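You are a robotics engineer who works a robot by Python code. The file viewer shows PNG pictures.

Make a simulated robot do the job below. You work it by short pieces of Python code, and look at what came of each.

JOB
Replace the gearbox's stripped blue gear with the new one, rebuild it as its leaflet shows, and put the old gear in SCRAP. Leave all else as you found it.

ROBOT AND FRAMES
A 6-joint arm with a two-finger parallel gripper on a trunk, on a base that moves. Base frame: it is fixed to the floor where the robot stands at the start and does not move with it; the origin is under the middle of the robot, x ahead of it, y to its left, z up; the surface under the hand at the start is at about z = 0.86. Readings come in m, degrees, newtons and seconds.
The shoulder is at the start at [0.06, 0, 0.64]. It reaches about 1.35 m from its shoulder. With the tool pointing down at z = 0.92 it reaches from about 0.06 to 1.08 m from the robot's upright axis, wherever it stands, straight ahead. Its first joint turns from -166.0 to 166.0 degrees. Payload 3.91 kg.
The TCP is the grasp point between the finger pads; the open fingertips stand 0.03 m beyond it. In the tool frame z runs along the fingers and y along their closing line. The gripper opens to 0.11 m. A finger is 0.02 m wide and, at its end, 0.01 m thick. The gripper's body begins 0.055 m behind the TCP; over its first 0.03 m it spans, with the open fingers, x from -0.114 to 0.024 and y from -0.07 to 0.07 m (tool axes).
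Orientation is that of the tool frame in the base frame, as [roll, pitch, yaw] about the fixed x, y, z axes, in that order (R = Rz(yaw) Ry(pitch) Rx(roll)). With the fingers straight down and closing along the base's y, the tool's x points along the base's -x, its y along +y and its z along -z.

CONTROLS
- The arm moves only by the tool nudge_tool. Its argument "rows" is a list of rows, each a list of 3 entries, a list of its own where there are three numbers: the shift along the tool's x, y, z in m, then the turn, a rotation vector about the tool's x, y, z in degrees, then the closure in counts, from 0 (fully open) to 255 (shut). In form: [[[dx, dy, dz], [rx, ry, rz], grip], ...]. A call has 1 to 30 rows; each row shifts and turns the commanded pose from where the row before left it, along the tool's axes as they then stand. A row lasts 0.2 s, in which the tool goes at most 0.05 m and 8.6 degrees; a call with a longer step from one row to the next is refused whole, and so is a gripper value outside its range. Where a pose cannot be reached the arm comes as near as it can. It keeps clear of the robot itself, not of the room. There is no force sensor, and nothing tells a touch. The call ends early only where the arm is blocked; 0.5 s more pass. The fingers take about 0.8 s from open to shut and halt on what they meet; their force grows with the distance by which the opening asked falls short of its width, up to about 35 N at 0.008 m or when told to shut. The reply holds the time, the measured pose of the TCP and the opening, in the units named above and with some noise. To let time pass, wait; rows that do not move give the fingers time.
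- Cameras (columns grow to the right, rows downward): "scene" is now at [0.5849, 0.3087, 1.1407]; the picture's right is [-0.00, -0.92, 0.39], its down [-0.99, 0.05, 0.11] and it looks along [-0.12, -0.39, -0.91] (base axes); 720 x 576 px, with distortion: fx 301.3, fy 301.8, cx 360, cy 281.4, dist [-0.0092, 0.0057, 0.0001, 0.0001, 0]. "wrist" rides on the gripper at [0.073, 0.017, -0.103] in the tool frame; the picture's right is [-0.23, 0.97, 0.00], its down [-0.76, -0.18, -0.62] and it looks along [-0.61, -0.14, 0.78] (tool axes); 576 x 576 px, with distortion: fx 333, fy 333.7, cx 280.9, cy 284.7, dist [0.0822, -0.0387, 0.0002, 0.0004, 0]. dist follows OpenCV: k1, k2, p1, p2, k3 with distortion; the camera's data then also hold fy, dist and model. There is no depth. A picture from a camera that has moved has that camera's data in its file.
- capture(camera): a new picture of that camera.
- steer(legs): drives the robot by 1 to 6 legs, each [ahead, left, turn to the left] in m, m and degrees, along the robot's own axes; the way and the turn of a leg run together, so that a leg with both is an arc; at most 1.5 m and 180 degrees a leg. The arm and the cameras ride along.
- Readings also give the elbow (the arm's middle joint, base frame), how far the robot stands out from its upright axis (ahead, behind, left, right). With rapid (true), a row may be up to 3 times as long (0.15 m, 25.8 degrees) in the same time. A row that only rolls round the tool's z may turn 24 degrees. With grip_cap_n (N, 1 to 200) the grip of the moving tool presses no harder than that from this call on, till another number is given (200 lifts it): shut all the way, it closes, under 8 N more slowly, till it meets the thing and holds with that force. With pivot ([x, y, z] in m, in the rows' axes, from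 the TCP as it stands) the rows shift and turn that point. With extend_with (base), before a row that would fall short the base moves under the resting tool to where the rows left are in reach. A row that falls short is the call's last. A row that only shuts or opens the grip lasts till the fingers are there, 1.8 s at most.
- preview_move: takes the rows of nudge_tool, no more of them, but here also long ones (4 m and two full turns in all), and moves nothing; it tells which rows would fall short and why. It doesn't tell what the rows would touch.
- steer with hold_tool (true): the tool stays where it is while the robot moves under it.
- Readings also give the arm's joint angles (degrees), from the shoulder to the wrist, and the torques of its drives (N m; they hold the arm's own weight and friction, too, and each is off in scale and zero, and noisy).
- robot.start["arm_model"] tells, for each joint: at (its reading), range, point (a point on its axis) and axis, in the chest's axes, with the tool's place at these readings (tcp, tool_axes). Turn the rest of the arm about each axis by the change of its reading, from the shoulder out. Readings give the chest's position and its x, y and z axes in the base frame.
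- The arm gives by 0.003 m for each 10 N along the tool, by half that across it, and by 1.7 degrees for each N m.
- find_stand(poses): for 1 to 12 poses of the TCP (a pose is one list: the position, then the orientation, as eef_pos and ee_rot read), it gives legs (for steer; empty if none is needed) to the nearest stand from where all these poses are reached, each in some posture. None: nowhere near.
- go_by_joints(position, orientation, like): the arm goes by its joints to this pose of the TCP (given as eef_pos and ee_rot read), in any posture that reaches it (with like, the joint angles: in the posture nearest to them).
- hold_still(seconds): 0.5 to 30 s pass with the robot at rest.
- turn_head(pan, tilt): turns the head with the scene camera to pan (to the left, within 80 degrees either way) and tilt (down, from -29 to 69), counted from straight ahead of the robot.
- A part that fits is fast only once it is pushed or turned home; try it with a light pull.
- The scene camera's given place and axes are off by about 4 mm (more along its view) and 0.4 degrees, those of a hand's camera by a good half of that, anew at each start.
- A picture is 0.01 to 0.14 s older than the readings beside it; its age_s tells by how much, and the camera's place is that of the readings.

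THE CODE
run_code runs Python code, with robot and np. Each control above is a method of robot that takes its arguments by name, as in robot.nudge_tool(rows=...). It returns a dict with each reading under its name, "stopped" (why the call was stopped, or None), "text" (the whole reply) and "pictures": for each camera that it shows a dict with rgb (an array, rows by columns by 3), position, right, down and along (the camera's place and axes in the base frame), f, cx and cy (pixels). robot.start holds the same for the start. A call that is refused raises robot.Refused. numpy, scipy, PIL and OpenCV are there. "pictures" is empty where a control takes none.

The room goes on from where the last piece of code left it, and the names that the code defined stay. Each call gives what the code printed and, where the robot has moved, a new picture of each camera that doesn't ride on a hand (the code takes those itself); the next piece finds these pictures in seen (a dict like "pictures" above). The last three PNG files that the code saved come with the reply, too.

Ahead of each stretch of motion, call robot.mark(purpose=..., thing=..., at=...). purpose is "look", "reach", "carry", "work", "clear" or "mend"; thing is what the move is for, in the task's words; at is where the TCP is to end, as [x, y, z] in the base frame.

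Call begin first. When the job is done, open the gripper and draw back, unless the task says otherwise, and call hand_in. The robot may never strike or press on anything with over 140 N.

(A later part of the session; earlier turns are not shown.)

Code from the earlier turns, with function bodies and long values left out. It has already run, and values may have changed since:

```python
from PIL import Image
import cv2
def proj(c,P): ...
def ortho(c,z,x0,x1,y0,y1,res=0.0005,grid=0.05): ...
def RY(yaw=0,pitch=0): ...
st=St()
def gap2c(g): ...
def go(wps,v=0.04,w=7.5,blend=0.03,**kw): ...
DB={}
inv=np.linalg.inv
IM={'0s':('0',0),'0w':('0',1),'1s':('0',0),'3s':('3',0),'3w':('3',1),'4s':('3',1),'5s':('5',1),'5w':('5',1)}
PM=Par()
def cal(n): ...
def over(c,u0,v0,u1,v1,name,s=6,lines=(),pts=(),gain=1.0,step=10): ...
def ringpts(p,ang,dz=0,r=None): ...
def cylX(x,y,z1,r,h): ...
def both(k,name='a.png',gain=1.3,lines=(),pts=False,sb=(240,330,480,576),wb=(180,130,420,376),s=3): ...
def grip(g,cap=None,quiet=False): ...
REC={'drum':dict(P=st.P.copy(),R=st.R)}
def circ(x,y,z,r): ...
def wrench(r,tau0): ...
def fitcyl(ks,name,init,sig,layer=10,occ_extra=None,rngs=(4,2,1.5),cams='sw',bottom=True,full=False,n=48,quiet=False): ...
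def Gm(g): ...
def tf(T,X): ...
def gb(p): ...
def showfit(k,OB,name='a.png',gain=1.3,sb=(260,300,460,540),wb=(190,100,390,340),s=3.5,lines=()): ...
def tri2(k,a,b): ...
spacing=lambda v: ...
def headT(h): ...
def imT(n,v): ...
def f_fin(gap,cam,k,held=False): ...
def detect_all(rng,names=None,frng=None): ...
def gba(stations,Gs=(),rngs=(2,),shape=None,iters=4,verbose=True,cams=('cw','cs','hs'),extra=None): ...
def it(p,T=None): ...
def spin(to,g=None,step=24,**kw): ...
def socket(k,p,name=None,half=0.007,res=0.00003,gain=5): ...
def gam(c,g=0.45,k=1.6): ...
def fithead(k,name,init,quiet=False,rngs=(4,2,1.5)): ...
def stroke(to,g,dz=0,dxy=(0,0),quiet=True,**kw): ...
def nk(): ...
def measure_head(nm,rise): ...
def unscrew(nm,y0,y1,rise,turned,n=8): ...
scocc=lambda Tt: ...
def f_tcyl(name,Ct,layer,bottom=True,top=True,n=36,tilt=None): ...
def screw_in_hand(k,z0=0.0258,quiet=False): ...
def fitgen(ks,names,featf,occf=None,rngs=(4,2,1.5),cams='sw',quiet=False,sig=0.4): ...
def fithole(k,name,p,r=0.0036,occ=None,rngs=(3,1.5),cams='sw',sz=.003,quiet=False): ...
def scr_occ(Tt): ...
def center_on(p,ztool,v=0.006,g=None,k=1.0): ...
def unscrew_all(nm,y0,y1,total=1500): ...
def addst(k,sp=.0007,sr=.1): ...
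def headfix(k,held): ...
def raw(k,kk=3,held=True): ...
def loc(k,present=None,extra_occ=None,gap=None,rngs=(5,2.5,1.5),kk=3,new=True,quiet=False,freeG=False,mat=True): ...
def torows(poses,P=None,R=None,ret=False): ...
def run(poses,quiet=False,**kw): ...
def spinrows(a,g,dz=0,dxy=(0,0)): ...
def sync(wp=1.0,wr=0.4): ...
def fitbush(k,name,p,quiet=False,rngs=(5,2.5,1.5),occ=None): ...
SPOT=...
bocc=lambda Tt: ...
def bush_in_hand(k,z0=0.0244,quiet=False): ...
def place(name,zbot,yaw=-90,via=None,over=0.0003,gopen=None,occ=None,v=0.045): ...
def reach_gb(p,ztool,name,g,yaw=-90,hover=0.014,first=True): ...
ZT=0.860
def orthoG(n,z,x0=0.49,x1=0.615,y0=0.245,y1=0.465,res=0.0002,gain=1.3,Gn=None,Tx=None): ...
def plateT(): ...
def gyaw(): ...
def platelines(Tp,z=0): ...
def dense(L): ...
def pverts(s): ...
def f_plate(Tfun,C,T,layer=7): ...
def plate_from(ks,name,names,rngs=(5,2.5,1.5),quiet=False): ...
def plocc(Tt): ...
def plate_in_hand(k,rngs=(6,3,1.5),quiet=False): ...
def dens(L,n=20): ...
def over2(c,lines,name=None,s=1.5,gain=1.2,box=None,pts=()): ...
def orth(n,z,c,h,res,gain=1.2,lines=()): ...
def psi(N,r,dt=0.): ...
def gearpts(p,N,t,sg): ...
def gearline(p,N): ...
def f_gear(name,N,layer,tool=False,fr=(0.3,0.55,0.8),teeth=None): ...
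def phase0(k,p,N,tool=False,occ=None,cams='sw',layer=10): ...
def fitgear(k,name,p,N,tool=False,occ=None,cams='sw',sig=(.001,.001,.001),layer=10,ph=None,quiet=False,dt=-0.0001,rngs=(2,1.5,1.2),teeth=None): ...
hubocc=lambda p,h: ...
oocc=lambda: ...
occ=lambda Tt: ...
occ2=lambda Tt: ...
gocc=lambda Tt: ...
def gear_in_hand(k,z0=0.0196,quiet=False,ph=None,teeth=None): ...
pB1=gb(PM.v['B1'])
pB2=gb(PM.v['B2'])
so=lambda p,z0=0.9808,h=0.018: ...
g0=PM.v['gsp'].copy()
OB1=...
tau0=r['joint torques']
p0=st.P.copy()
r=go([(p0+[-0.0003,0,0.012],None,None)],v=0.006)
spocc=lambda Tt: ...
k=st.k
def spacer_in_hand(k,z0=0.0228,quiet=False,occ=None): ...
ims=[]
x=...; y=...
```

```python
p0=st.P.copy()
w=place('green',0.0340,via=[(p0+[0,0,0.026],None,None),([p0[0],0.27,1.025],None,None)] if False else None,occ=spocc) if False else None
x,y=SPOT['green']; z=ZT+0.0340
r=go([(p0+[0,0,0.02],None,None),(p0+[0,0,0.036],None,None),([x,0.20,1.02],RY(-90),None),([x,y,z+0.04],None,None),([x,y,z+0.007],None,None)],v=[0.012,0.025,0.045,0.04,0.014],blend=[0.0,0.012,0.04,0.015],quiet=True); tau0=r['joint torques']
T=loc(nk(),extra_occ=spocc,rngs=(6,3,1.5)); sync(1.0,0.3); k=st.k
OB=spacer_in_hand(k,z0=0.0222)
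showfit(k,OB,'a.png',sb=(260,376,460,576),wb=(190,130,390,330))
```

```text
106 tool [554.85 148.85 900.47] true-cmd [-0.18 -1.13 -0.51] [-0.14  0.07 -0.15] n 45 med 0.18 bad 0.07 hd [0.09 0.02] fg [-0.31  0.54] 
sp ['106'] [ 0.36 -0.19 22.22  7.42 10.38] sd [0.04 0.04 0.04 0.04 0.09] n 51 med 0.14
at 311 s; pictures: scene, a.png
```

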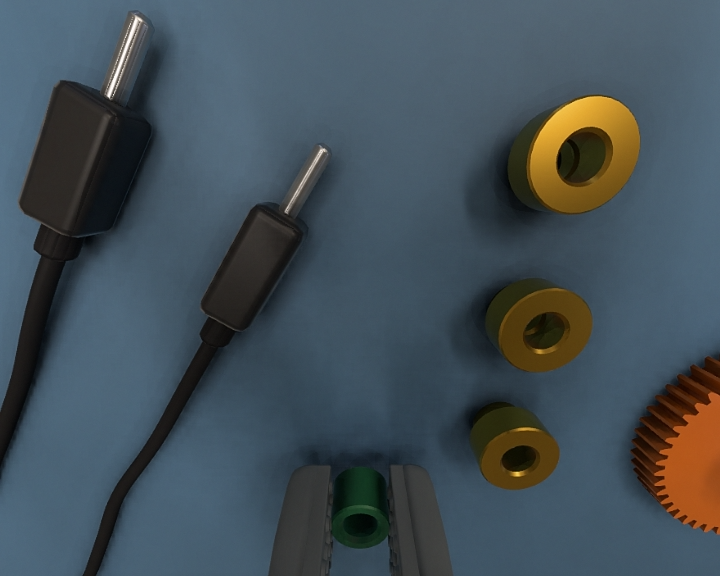

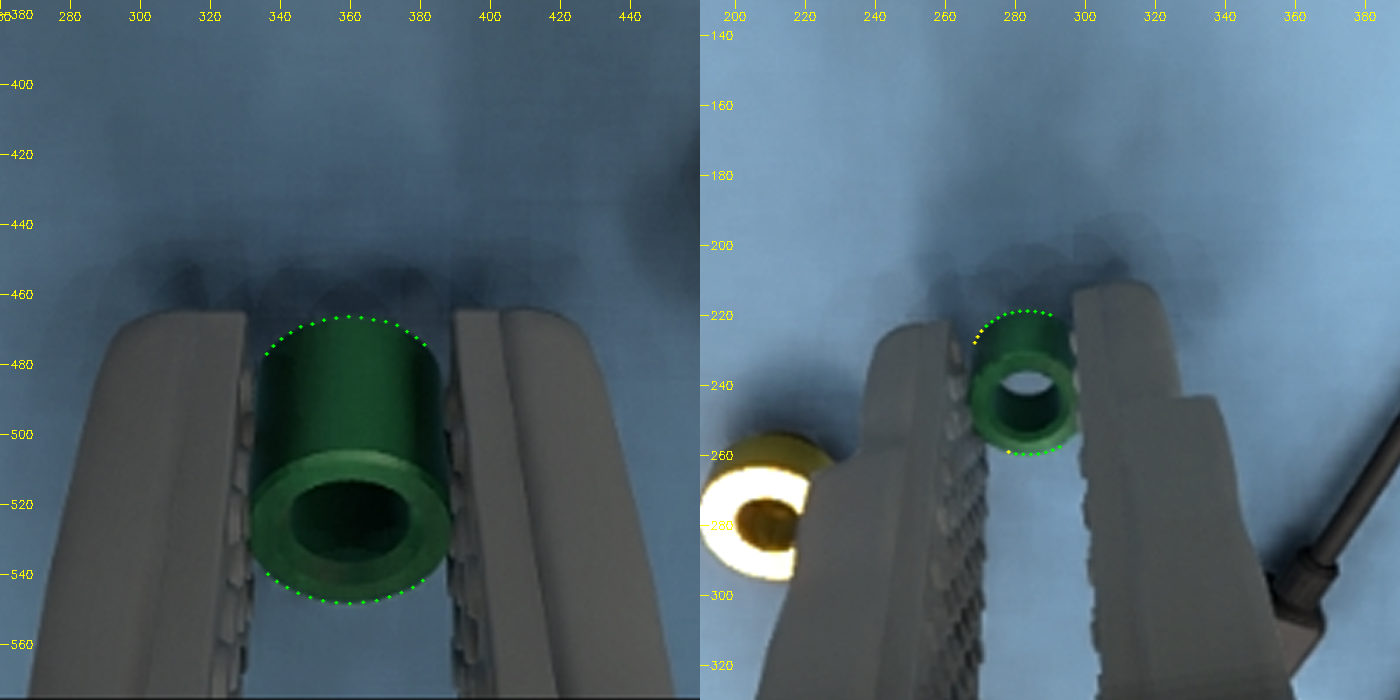

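```python
r=go([([st.P[0],st.P[1],0.8933],RY(-90),None)],v=0.003,quiet=True); print('touch',wrench(r,tau0)[:3])
robot.mark(purpose='clear',thing='green spacer',at=[0.555,0.15,0.93])
grip(gap2c(0.024),quiet=True)
T=loc(nk(),rngs=(5,2.5,1.5)); k=st.k
OB=spacer_in_hand(k,z0=0.0222); REC['greenSpot']=dict(k=k,P=st.P.copy(),T=T.copy(),top=tf(T,PM.v['sp'][:3])); print(REC['greenSpot']['top'])
showfit(k,OB,'b.png',sb=(260,376,460,576),wb=(190,130,390,330))
pB2=gb(PM.v['B2'])
T=reach_gb([0.5482,0.3513,0.9537],0.020,'old blue gear',gap2c(0.032),hover=0.018); k=st.k
occ=lambda Tt:[(cylX(pB2[0],pB2[1],0.981,0.0045,0.028),20)]
OB=fitgear(k,'bpin',REC['blue0']['pin'],16,occ=occ,ph=REC['blue0']['pin'][3]); print(it(PM.v['bpin']))
showfit(k,OB,'a.png',sb=(260,376,460,576),wb=(190,130,390,330))
```

```text
touch [ 0.47  0.06 -0.65]
107 tool [555.3  149.42 893.53] true-cmd [0.45 0.58 0.26] [0.33 0.18 0.32] n 41 med 0.16 bad 0.0 hd [-0.03  0.01] fg [0.09 0.06] 
sp ['107'] [-0.3  -1.4  24.21  7.42 10.34] sd [0.03 0.02 0.04 0.03 0.07] n 93 med 0.12
[0.55381294 0.14925524 0.86932786]
108 tool [548.22 352.68 992.51] true-cmd [0.02 1.34 0.82] [-0.02 -0.08  0.15] n 295 med 0.11 bad 0.01 hd [0.03 0.06] fg [-0.02  0.07] G [ -3.84  -1.82 -26.54]
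bpin 108 [548.37 350.97 953.72] phase deg -1.68 (init -1.8 ) dt -0.05 sd [0.03 0.03 0.03 0.12 0.04] (115, 0.1902219193616498)
[-1.7   0.12 38.79]
at 317 s; pictures: scene, b.png, a.png
```

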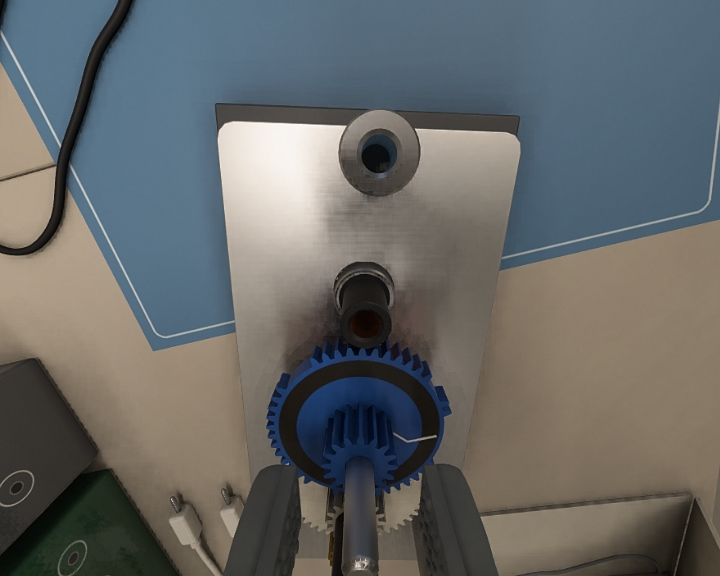

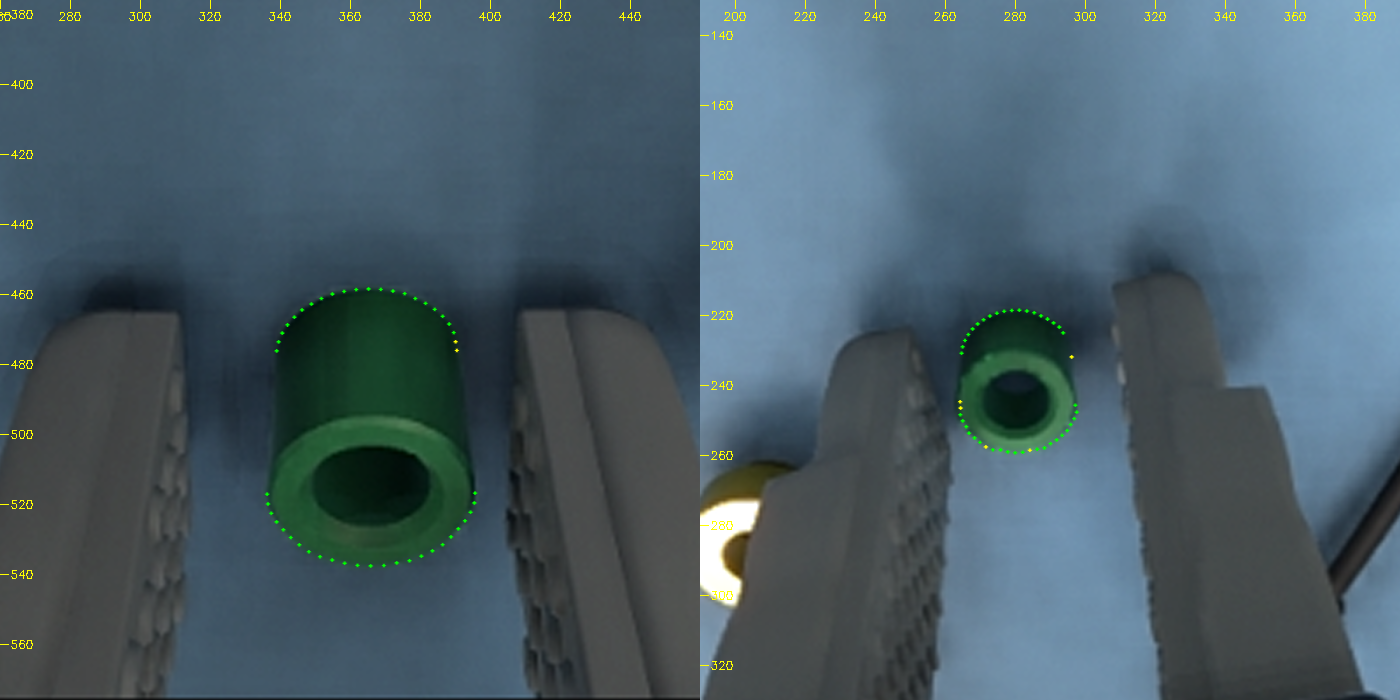

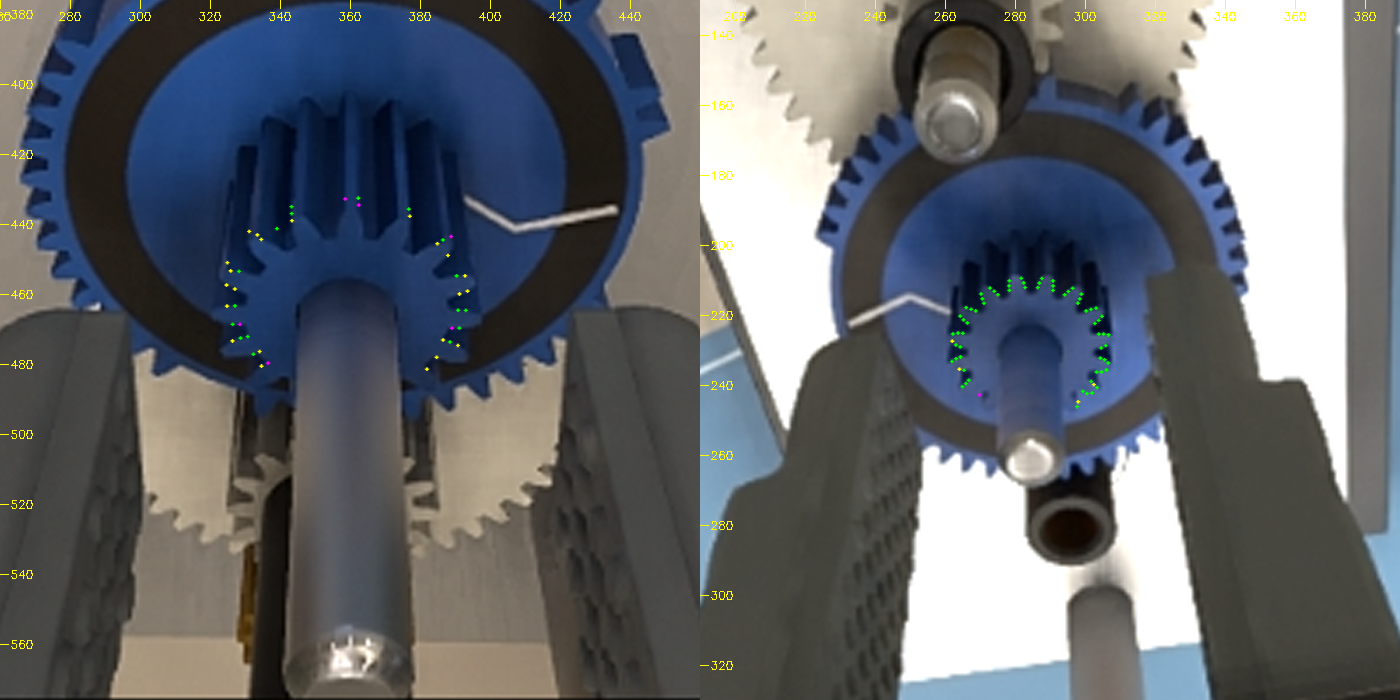

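```python
center_on([0.5483,0.3512,0.9537],0.0197,v=0.010,g=gap2c(0.027))
T=loc(nk(),freeG=True,rngs=(5,2.5,1.5)); k=st.k
OB=fitgear(k,'bpin',REC['blue0']['pin'],16,occ=occ,ph=REC['blue0']['pin'][3]); print(it(PM.v['bpin']))
bp=PM.v['bpin']; occ2=lambda Tt: occ(Tt)+[hubocc(bp,0.0145),(cylX(pB1[0],pB1[1],0.967,0.0075,0.025),20),(cylX(pB1[0],pB1[1],0.981,0.0045,0.025),20),(cylX(*REC['lbs'][:3],0.0076,0.02),20)]
OB2=fitgear(k,'bwh',[bp[0],bp[1],bp[2]-0.014],48,occ=occ2,ph=bp[3]); print(it(PM.v['bwh']))
showfit(k,OB2,'a.png',sb=(240,336,480,576),wb=(170,110,410,350),s=3)
```

```text
t 318.3 pos [0.5477 0.3512 0.973 ] rot [-179.9, 0.1, 90.2] gap 0.0275 stopped None | meas-cmd mm [-0.6  1.4  0.4] deg [-0.1   0.06  0.16]
   q [-35.7, 0.5, 0.0, 99.7, 0.0, 79.8, 125.6] tau [-1.74, -33.38, 0.38, -18.44, -0.05, -0.15, 0.01]
109 tool [548.2  350.41 973.38] true-cmd [-0.08  0.57  0.79] [-0.2   0.07  0.15] n 263 med 0.16 bad 0.01 hd [0.02 0.03] fg [0.01 0.09] G [ -3.87  -1.8  -26.28]
bpin 109 [548.33 351.12 953.85] phase deg -1.66 (init -1.8 ) dt 0.01 sd [0.03 0.03 0.02 0.11 0.04] (108, 0.13585154007650174)
[ 0.78  0.17 19.53]
bwh 109 [548.33 351.12 939.72] phase deg -1.87 (init -1.66 ) dt 0.06 sd [0.02 0.02 0.03 0.03 0.03] (138, 0.12969109653992225)
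[ 0.82  0.2  33.66]
at 318 s; pictures: scene, a.png
```

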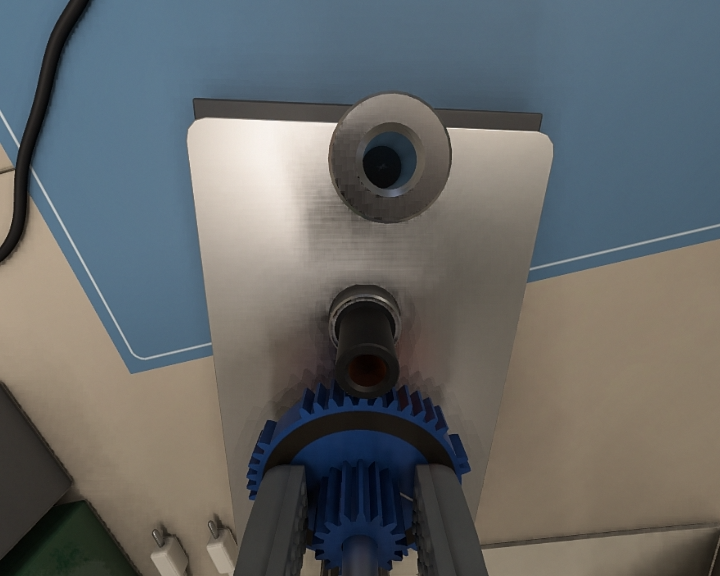

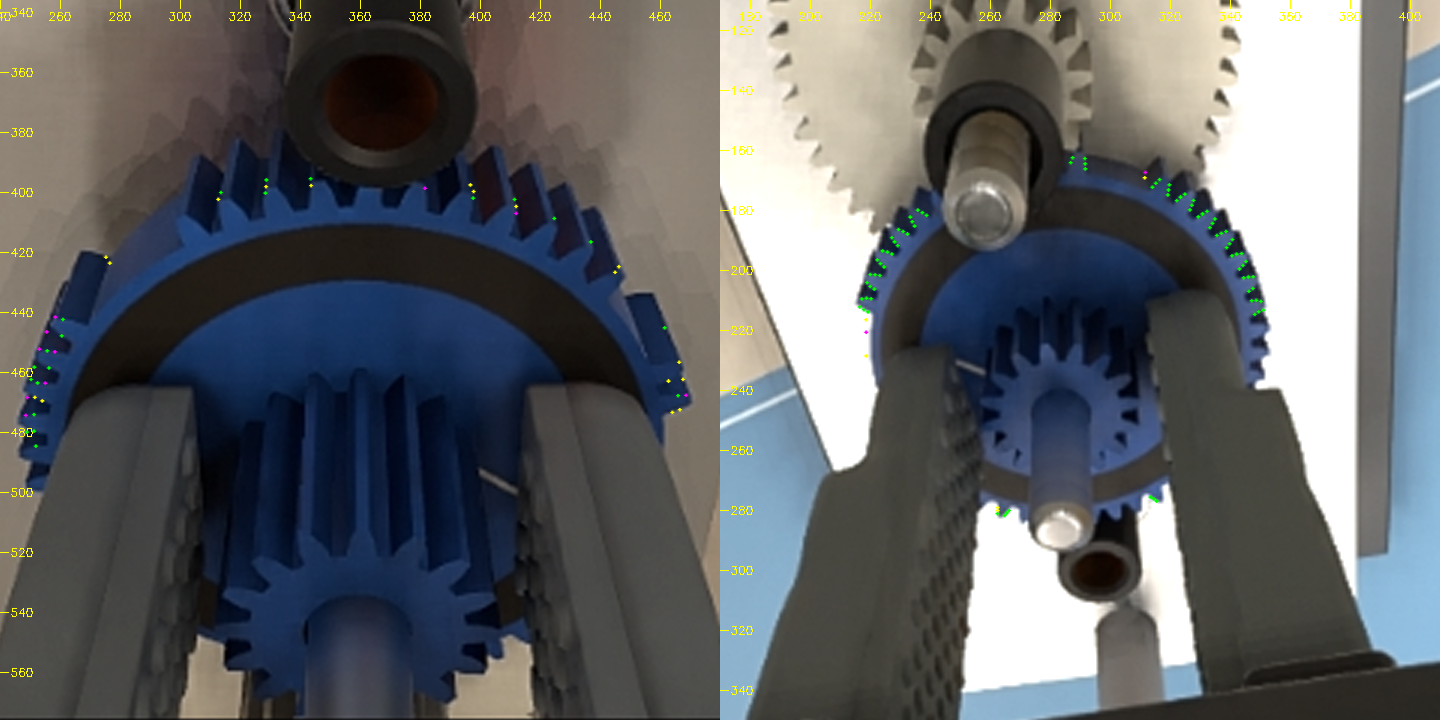

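```python
x,y=SPOT['old']; robot.mark(purpose='carry',thing='old blue gear',at=[float(x),float(y),0.90])
r=grip(255,cap=18,quiet=True); tau0=r['joint torques']; print(r['finger_gap'])
p0=st.P.copy()
r=go([(p0+[0,0,0.008],None,None)],v=0.004); print(wrench(r,tau0))
st.gears=[0]
T=loc(nk(),extra_occ=gocc,freeG=True); k=st.k
OB=fithole(k,'sh2',[pB2[0],pB2[1],0.9808],r=0.0028,rngs=(5,2.5,1.5),sz=.003)
both(k,'a.png',sb=(260,376,460,576),wb=(190,130,390,330),s=3.5,lines=[circ(0.5481,0.3517,0.9808,0.0028)])
```

```text
0.0178
t 320.2 pos [0.5481 0.351  0.9819] rot [-179.8, -0.3, 90.2] gap 0.0177 stopped None | meas-cmd mm [-0.2  1.2  1.3] deg [0.3  0.16 0.17]
   q [-35.7, 0.4, 0.0, 99.0, 0.3, 80.4, 125.4] tau [-0.78, -32.94, 0.14, -17.99, 0.17, -0.11, 0.09]
[ 0.41 -0.39  0.83  0.02  0.16  0.05]
110 tool [548.24 350.87 980.88] true-cmd [-0.05  1.03  0.29] [0.22 0.18 0.15] n 278 med 0.14 bad 0.01 hd [0.02 0.02] fg [0.01 0.08] G [ -3.81  -1.83 -26.59]
sh2 ['110'] [548.9  352.83 980.82   3.21   0.  ] sd [0.37 1.69 2.34 0.08 0.01] n 26 med 0.28
at 320 s; pictures: scene, a.png
```

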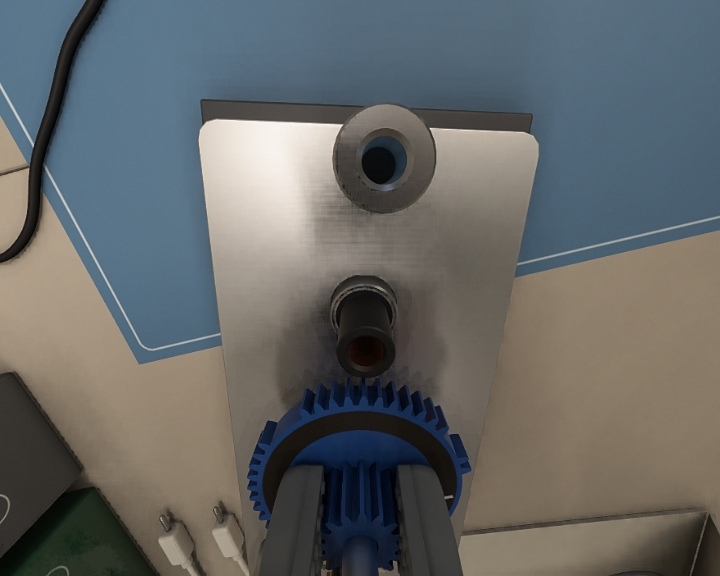

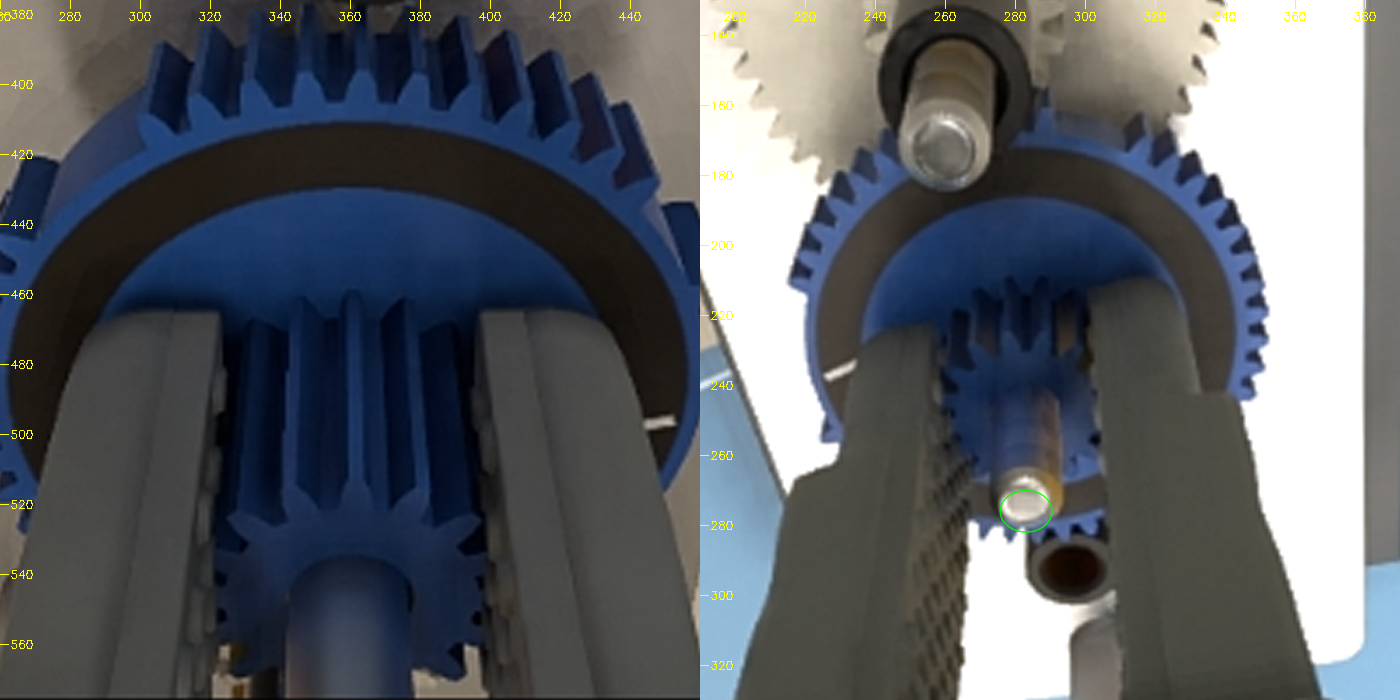

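```python
r=go([(p0+[-0.0002,-0.0005,0.014],None,None),(p0+[-0.0002,-0.0005,0.027],None,None)],v=[0.005,0.007],blend=0); print(wrench(r,tau0))
T=loc(nk(),extra_occ=gocc,freeG=True); k=st.k
OB=gear_in_hand(k,ph=np.radians(1.7))
both(k,'a.png',sb=(260,376,460,576),wb=(190,130,390,330),s=3.5,lines=[circ(0.5481,0.3517,0.9808,0.0028)])
```

```text
t 321.6 pos [0.5489 0.3508 1.001 ] rot [-179.8, -0.3, 90.2] gap 0.0177 stopped None | meas-cmd mm [0.8 1.5 1.4] deg [0.3  0.16 0.17]
   q [-35.6, 0.3, 0.0, 97.2, 0.3, 82.4, 125.4] tau [-1.53, -32.36, 0.43, -18.91, 0.13, -0.14, 0.03]
[ 1.56  1.69  2.06 -0.4   0.34  0.11]
111 tool [548.12 349.82 999.96] true-cmd [0.02 0.48 0.36] [0.31 0.13 0.15] n 306 med 0.13 bad 0.01 hd [0.04 0.02] fg [-0.03  0.08] G [ -3.87  -1.93 -26.44]
hp 111 [ 0.83 -0.1  19.57] phase deg 1.85 (init 1.7 ) dt -0.01 sd [0.07 0.03 0.06 0.16 0.05] (43, 0.162191000857898)
hw 111 [ 0.93 -0.06 33.56] phase deg 2.05 (init 1.85 ) dt 0.02 sd [0.02 0.02 0.02 0.03 0.03] (207, 0.1925400498567768)
at 322 s; pictures: scene, a.png
```

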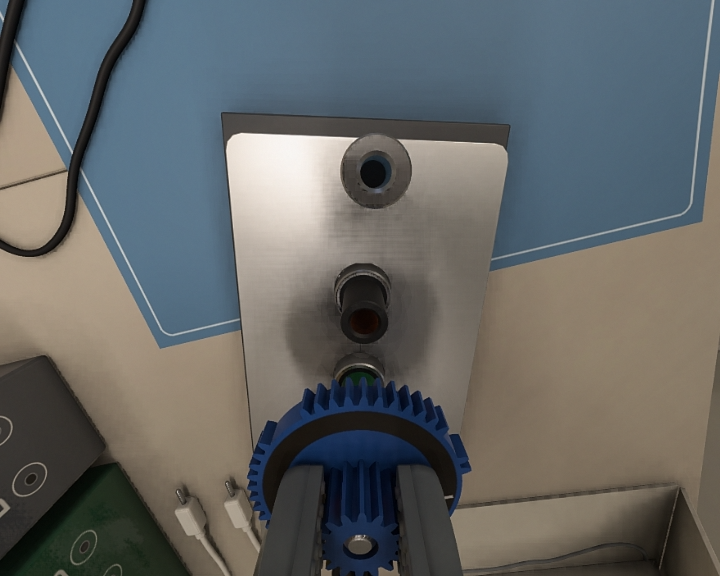

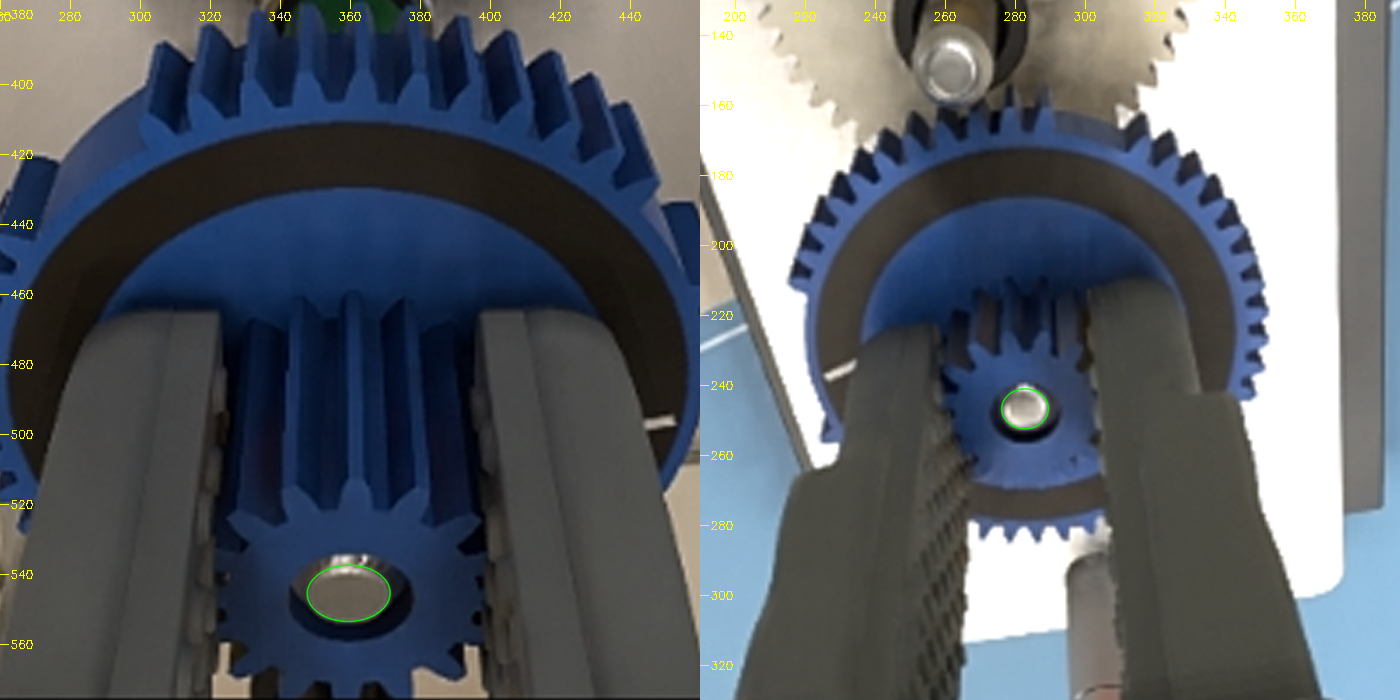

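```python
x,y=SPOT['old']; z=0.8585+0.0413
r=go([(p0+[-0.0001,0.0002,0.040],None,None),(p0+[-0.0001,0.0002,0.055],None,None),(p0+[0,0,0.072],None,None),([x+0.02,0.19,1.035],RY(-90),None),([x,y,0.96],None,None),([x,y,z+0.007],None,None)],v=[0.009,0.012,0.025,0.045,0.045,0.02],blend=[0,0,0.012,0.04,0.02],quiet=True); tau0=r['joint torques']
T=loc(nk(),extra_occ=gocc,rngs=(6,3,1.5)); sync(1.0,0.3); k=st.k
Image.fromarray(DB[k+'w']['rgb']).save('w.png')
```

```text
112 tool [452.67  50.87 906.82] true-cmd [ 0.65  0.88 -0.03] [0.32 0.16 0.17] n 61 med 0.06 bad 0.02 hd [-0.    0.01] fg [0.07 0.05]
at 326 s; pictures: scene, w.png
```

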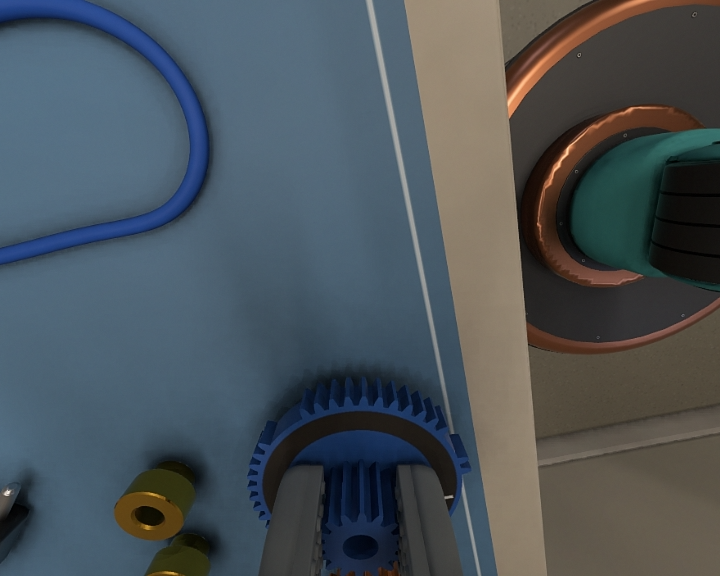

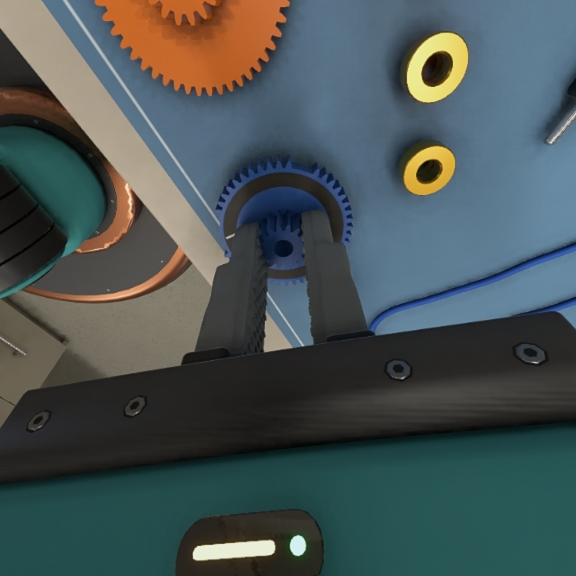

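```python
r=go([([st.P[0],st.P[1],0.9002],RY(-90),None)],v=0.003,quiet=True); print('touch',wrench(r,tau0)[:3])
robot.mark(purpose='clear',thing='old blue gear',at=[0.452,0.05,0.94])
grip(gap2c(0.032),quiet=True)
T=loc(nk(),rngs=(5,2.5,1.5),extra_occ=gocc); k=st.k
OB=gear_in_hand(k,ph=PM.v['hp'][3]); REC['oldSpot']=dict(k=k,P=st.P.copy(),T=T.copy(),top=tf(T,PM.v['hp'][:3])); print(REC['oldSpot']['top'])
print(REC['newgear'])
ng=np.array([0.7718,-0.3646,0.8867]); c=[]
for n in DB:
    if n in IM:
        uv=proj(cal(n),ng)[0]; H,W=DB[n]['rgb'].shape[:2]
        if 20<uv[0]<W-20 and 20<uv[1]<(H-20 if n[-1]=='s' else 330): c.append((n,np.round(uv),round(float(np.linalg.norm(np.array(DB[n]['position'])-ng)),3)))
print(c)
```

```text
touch [-1.16 -1.35  0.23]
113 tool [452.59  51.81 900.08] true-cmd [-0.07  0.94 -0.13] [-0.17 -0.09  0.22] n 66 med 0.06 bad 0.0 hd [-0.    0.03] fg [0.05 0.12] 
hp 113 [ 0.73  0.32 20.14] phase deg 1.99 (init 1.85 ) dt -0.07 sd [0.03 0.02 0.02 0.1  0.03] (122, 0.16032059784677039)
hw 113 [ 0.73  0.28 34.36] phase deg 1.89 (init 1.99 ) dt 0.07 sd [0.02 0.02 0.03 0.03 0.03] (212, 0.10988125097462649)
[0.45294658 0.05248234 0.87994192]
[ 0.7718407  -0.36459685  0.88665755]
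[('0s', array([691., 124.]), 0.743), ('61s', array([ 73., 260.]), 0.262), ('61w', array([542., 138.]), 0.321)]
at 327 s; pictures: scene
```

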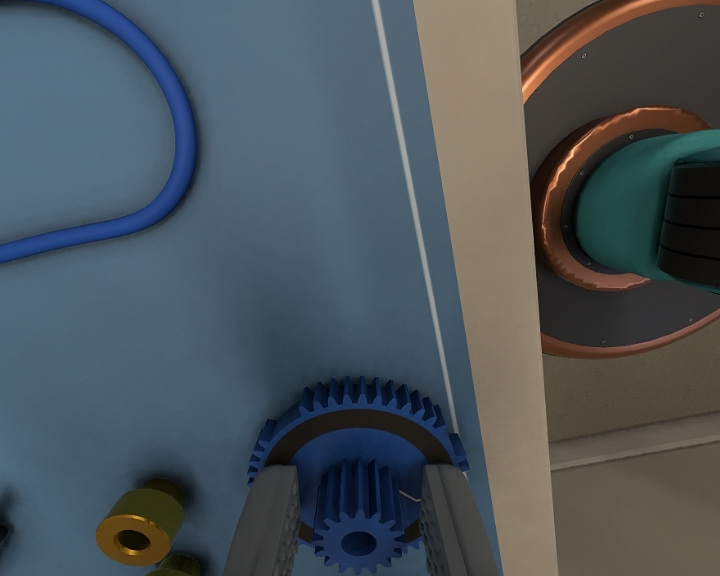

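```python
Image.fromarray(np.hstack([np.clip(DB['61s']['rgb']*1.2,0,255).astype(np.uint8),DB['61w']['rgb']])).save('a.png')
over(cal('61s'),0,190,140,330,'b.png',6,gain=1.3)
```

```text
at 327 s; pictures: a.png, b.png
```

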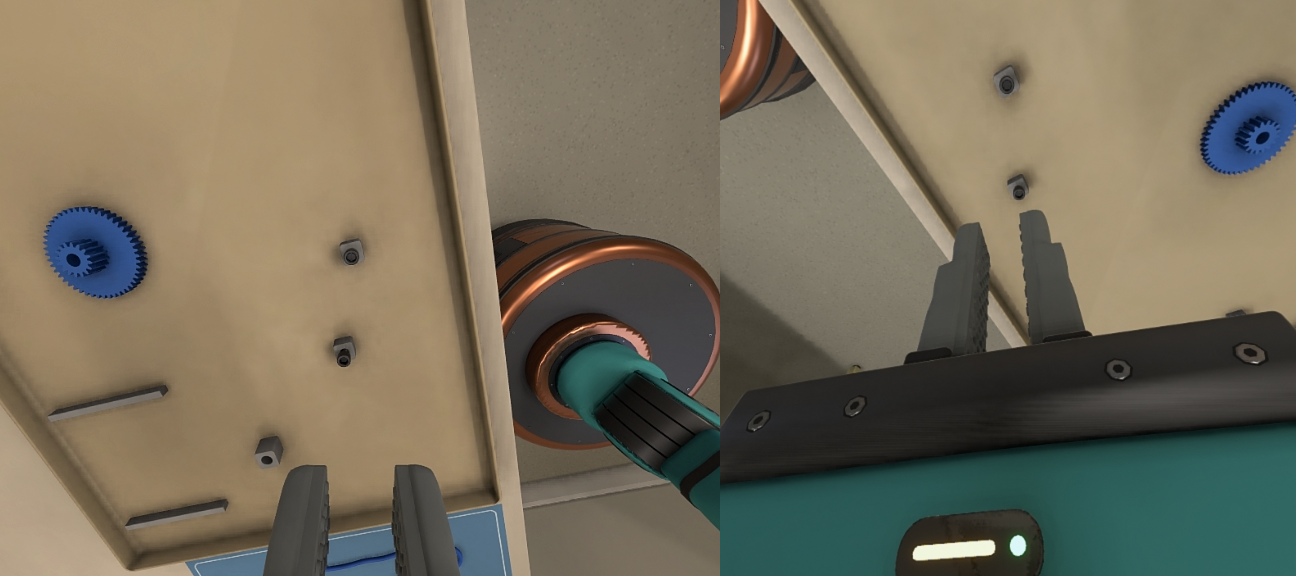

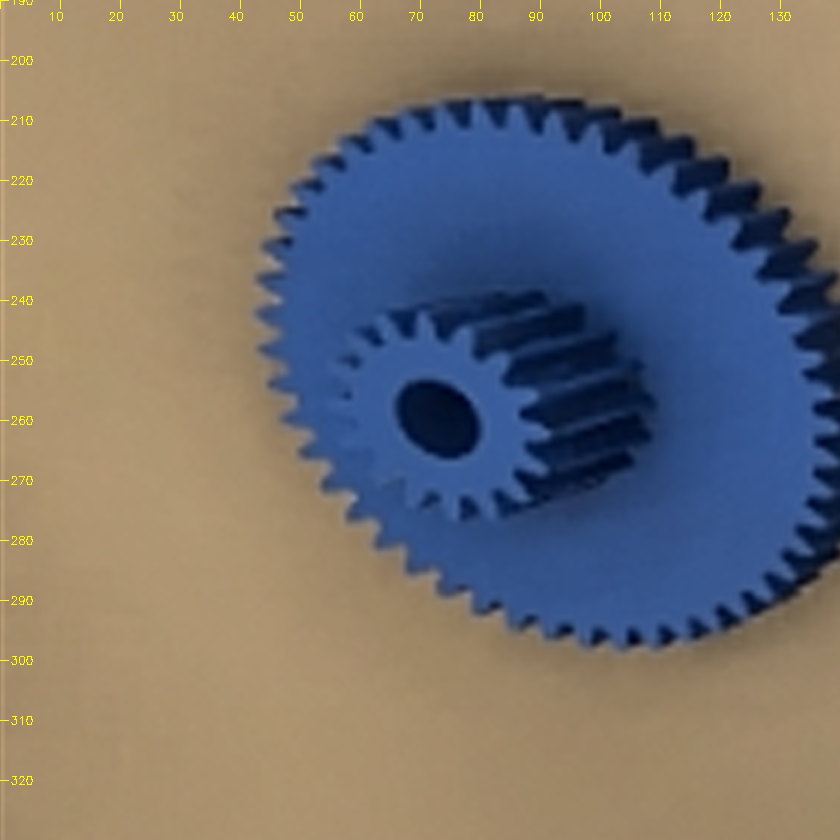

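```python
OB=fitgear('61','npin',ng,16,sig=(.002,.002,.002),rngs=(2,1.5,1.2))
q=st.P.copy(); ng=PM.v['npin'][:3].copy()
robot.mark(purpose='reach',thing='new blue gear',at=[float(ng[0]),float(ng[1]),float(ng[2]+0.02)])
r=go([(q+[0,0,0.03],None,None),([q[0]+0.04,q[1]-0.03,1.01],None,None),([ng[0]-0.05,ng[1]+0.06,1.02],RY(-82),None),([ng[0]-0.004,ng[1]+0.005,0.985],None,None)],v=[0.025,0.045,0.048,0.035],blend=[0.015,0.04,0.03]); st.yaw=-82
k=nk(); T=raw(k,held=False); print(k,np.round(T[:3,3],4))
Image.fromarray(DB[k+'w']['rgb']).save('w.png')
```

```text
npin 61 [ 772.72 -364.64  885.35] phase deg -8.35 (init -8.4 ) dt -0.13 sd [0.07 0.03 0.08 0.13 0.04] (178, 0.10086775903751438)
t 331.0 pos [ 0.7683 -0.3596  0.9841] rot [179.8, 0.0, 98.1] gap 0.0316 stopped None | meas-cmd mm [-0.5 -0.  -0.9] deg [ 0.03 -0.19  0.11]
   q [27.0, 19.4, 0.0, 74.4, 0.2, 85.8, 54.9] tau [-1.47, -56.14, 0.09, -17.92, 0.08, -0.41, 0.05]
114 [ 0.7688 -0.3601  0.9846]
at 331 s; pictures: scene, w.png
```

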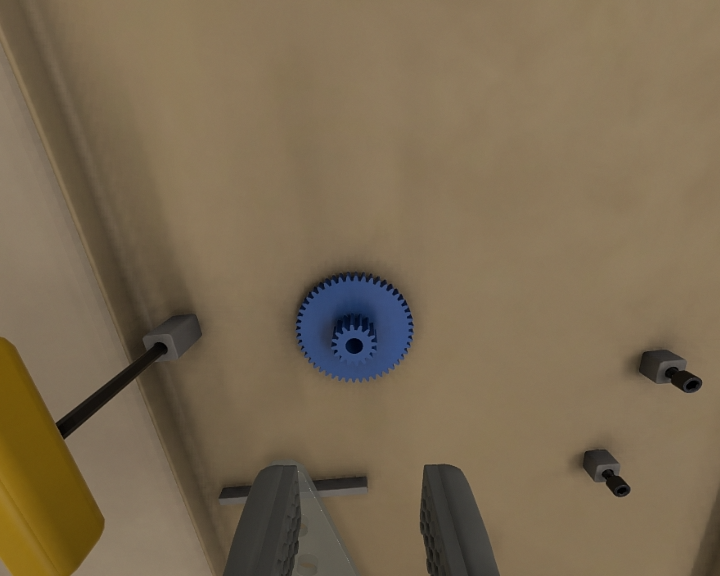

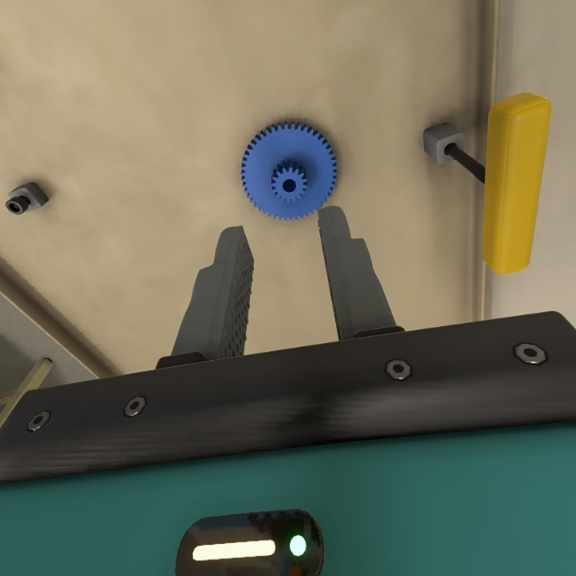

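```python
for a,b in [((104,522),(489,108)),((3,337),(484,262)),((60,440),(485,182)),((160,347),(450,148))]:
    p,res=tri2(k,a,b); print(np.round(p,4),res,it(p))
OB=fitgear(k,'npin',PM.v['npin'],16,sig=(.002,.002,.002),ph=PM.v['npin'][3],rngs=(3,1.5,1.2)); g=PM.v['npin']
OB=fitgear(k,'nwh',[g[0],g[1],g[2]-0.014],48,occ=lambda Tt:[hubocc(g,0.0145)],ph=g[3]); print(it(g))
a=over(cal(k+'s'),0,300,220,576,None,3,gain=1.2,step=20); b=over(cal(k+'w'),400,50,576,326,None,3,step=20)
Image.fromarray(np.hstack([a,b])).save('a.png')
```

```text
[ 0.8503 -0.3193  0.9421] [0.0002, 0.0002] [28.93 86.27 42.89]
[ 0.8666 -0.3888  0.9448] [0.0007, 0.0007] [-42.22  92.58  40.1 ]
[ 0.8606 -0.3505  0.9392] [0.0015, 0.0015] [-3.42 92.08 45.71]
[ 0.8648 -0.3516  0.886 ] [0.0001, 0.0001] [-5.21 95.86 98.9 ]
npin 114 [ 772.55 -364.8   884.97] phase deg -8.45 (init -8.35 ) dt -0.12 sd [0.02 0.03 0.05 0.1  0.04] (185, 0.0823839275862765)
nwh 114 [ 772.55 -364.81  870.94] phase deg -8.4 (init -8.45 ) dt -0.09 sd [0.01 0.02 0.03 0.02 0.02] (557, 0.09308545394495793)
[-5.28  2.69 99.66]
at 331 s; pictures: a.png
```

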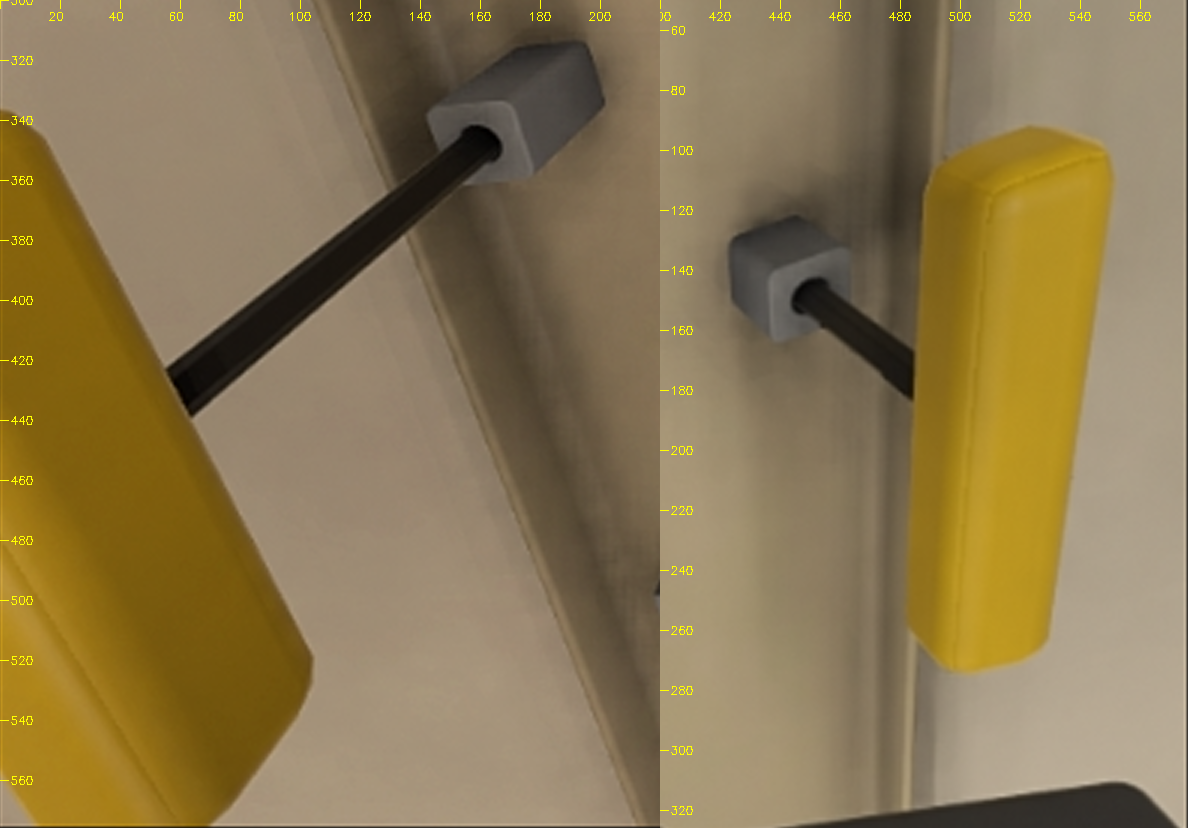

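```python
sync(1.0,0.3)
r=go([([g[0],g[1],g[2]+0.05],RY(-85.3),None),([g[0],g[1],g[2]+0.0198],None,gap2c(0.029))],v=[0.03,0.012],blend=0.012); st.yaw=-85.3
k=nk(); T=raw(k,held=False)
OB=gear_in_hand(k)
showfit(k,OB,'a.png',sb=(240,336,480,576),wb=(170,110,410,350),s=3)
```

```text
t 333.2 pos [ 0.773  -0.3633  0.9036] rot [-179.9, 0.0, 94.8] gap 0.0288 stopped None | meas-cmd mm [ 0.4  1.5 -1.1] deg [-0.03  0.06  0.08]
   q [27.0, 20.4, 0.0, 81.2, 0.0, 78.2, 58.2] tau [-1.16, -57.36, -0.24, -18.54, 0.05, -0.27, 0.17]
hp 115 [-0.38  0.   19.13] phase deg -9.07 (init -9.61 ) dt -0.16 sd [0.03 0.03 0.02 0.13 0.04] (93, 0.09672370553160228)
hw 115 [-5.200e-01  3.000e-02  3.326e+01] phase deg -9.24 (init -9.07 ) dt -0.34 sd [0.02 0.02 0.03 0.03 0.03] (214, 0.1286135491175132)
at 333 s; pictures: scene, a.png
```

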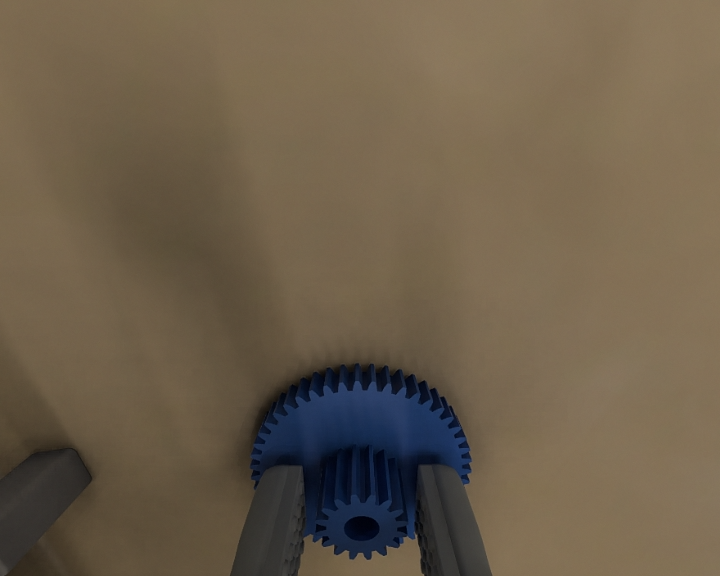

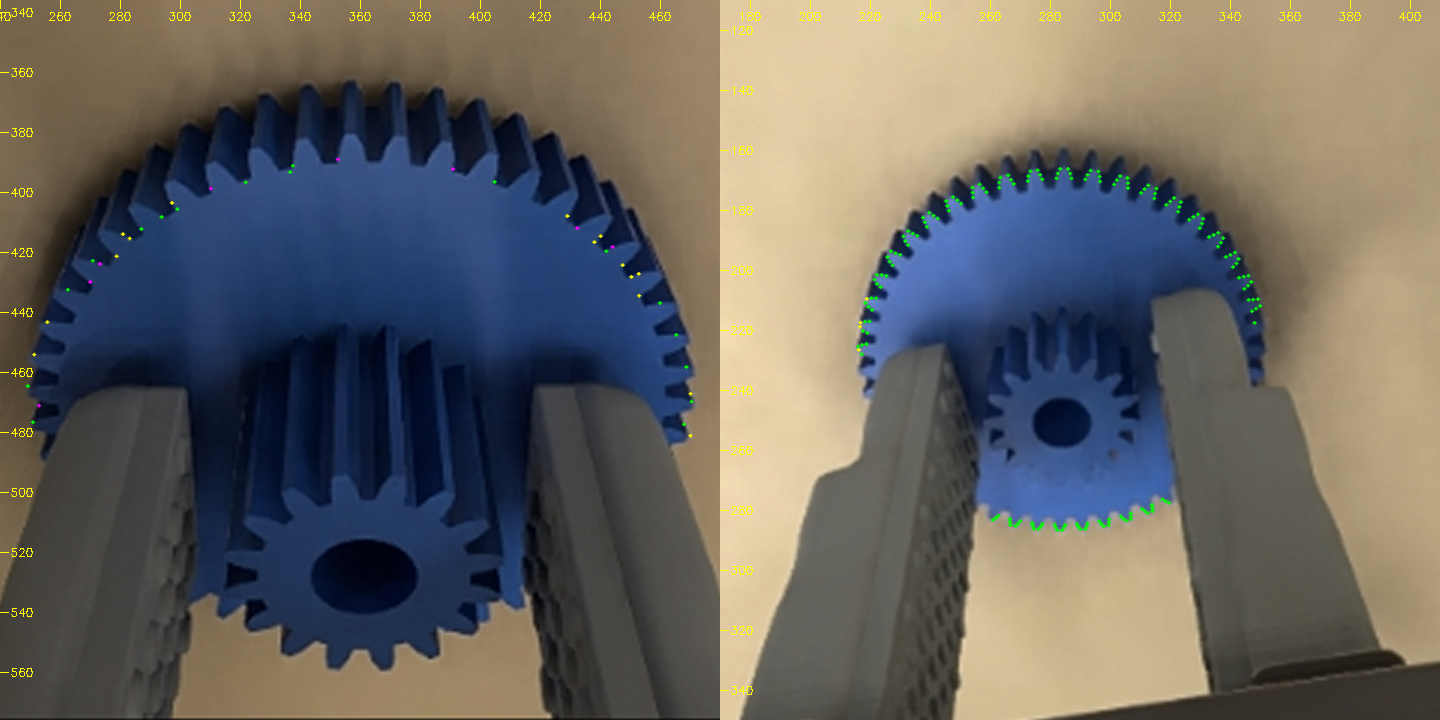

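```python
def gear_in_hand(k,z0=0.0196,quiet=False,ph=None,teeth=None):
    PM.add('hb',[0,0,z0,0.0042,0],[.002,.002,.002,.0002,1e-5])
    a=np.linspace(0,2*np.pi,30,endpoint=False)
    fitgen([k],['hb'],lambda C,Tt,c: [('hb',lambda v,T,t: tf(T,ringpts(v['hb'],t)),a,70)],rngs=(8,4,1.5),quiet=quiet)
    b=PM.v['hb']
    fitgear(k,'hp',b[:3],16,tool=True,layer=70,sig=(.0003,.0003,.0003),quiet=quiet,ph=ph); h=PM.v['hp']
    occ=lambda Tt:[(tf(Tt,cylX(h[0],h[1],h[2]+0.0145,0.0116,0.0145)),71)]
    return fitgear(k,'hw',[h[0],h[1],h[2]+0.014],48,tool=True,layer=70,occ=occ,ph=h[3],quiet=quiet,teeth=teeth)
OB=gear_in_hand(k); print(np.degrees(PM.v['hd'+k]),PM.v['fg'+k]*1000)
showfit(k,OB,'a.png',sb=(240,336,480,576),wb=(170,110,410,350),s=3)
```

```text
hb ['115'] [-0.03  0.09 18.63  4.11  0.  ] sd [0.05 0.04 0.06 0.03 0.01] n 35 med 0.05
hp 115 [ 0.13  0.06 18.35] phase deg -8.94 (init -8.75 ) dt -0.2 sd [0.03 0.04 0.03 0.14 0.04] (83, 0.0996754895655584)
hw 115 [-0.17  0.11 32.66] phase deg -9.26 (init -8.94 ) dt -0.46 sd [0.02 0.02 0.02 0.03 0.03] (228, 0.15213554108471766)
[0.01441853 0.02406468] [-0.09150559  0.08496646]
at 333 s; pictures: a.png
```

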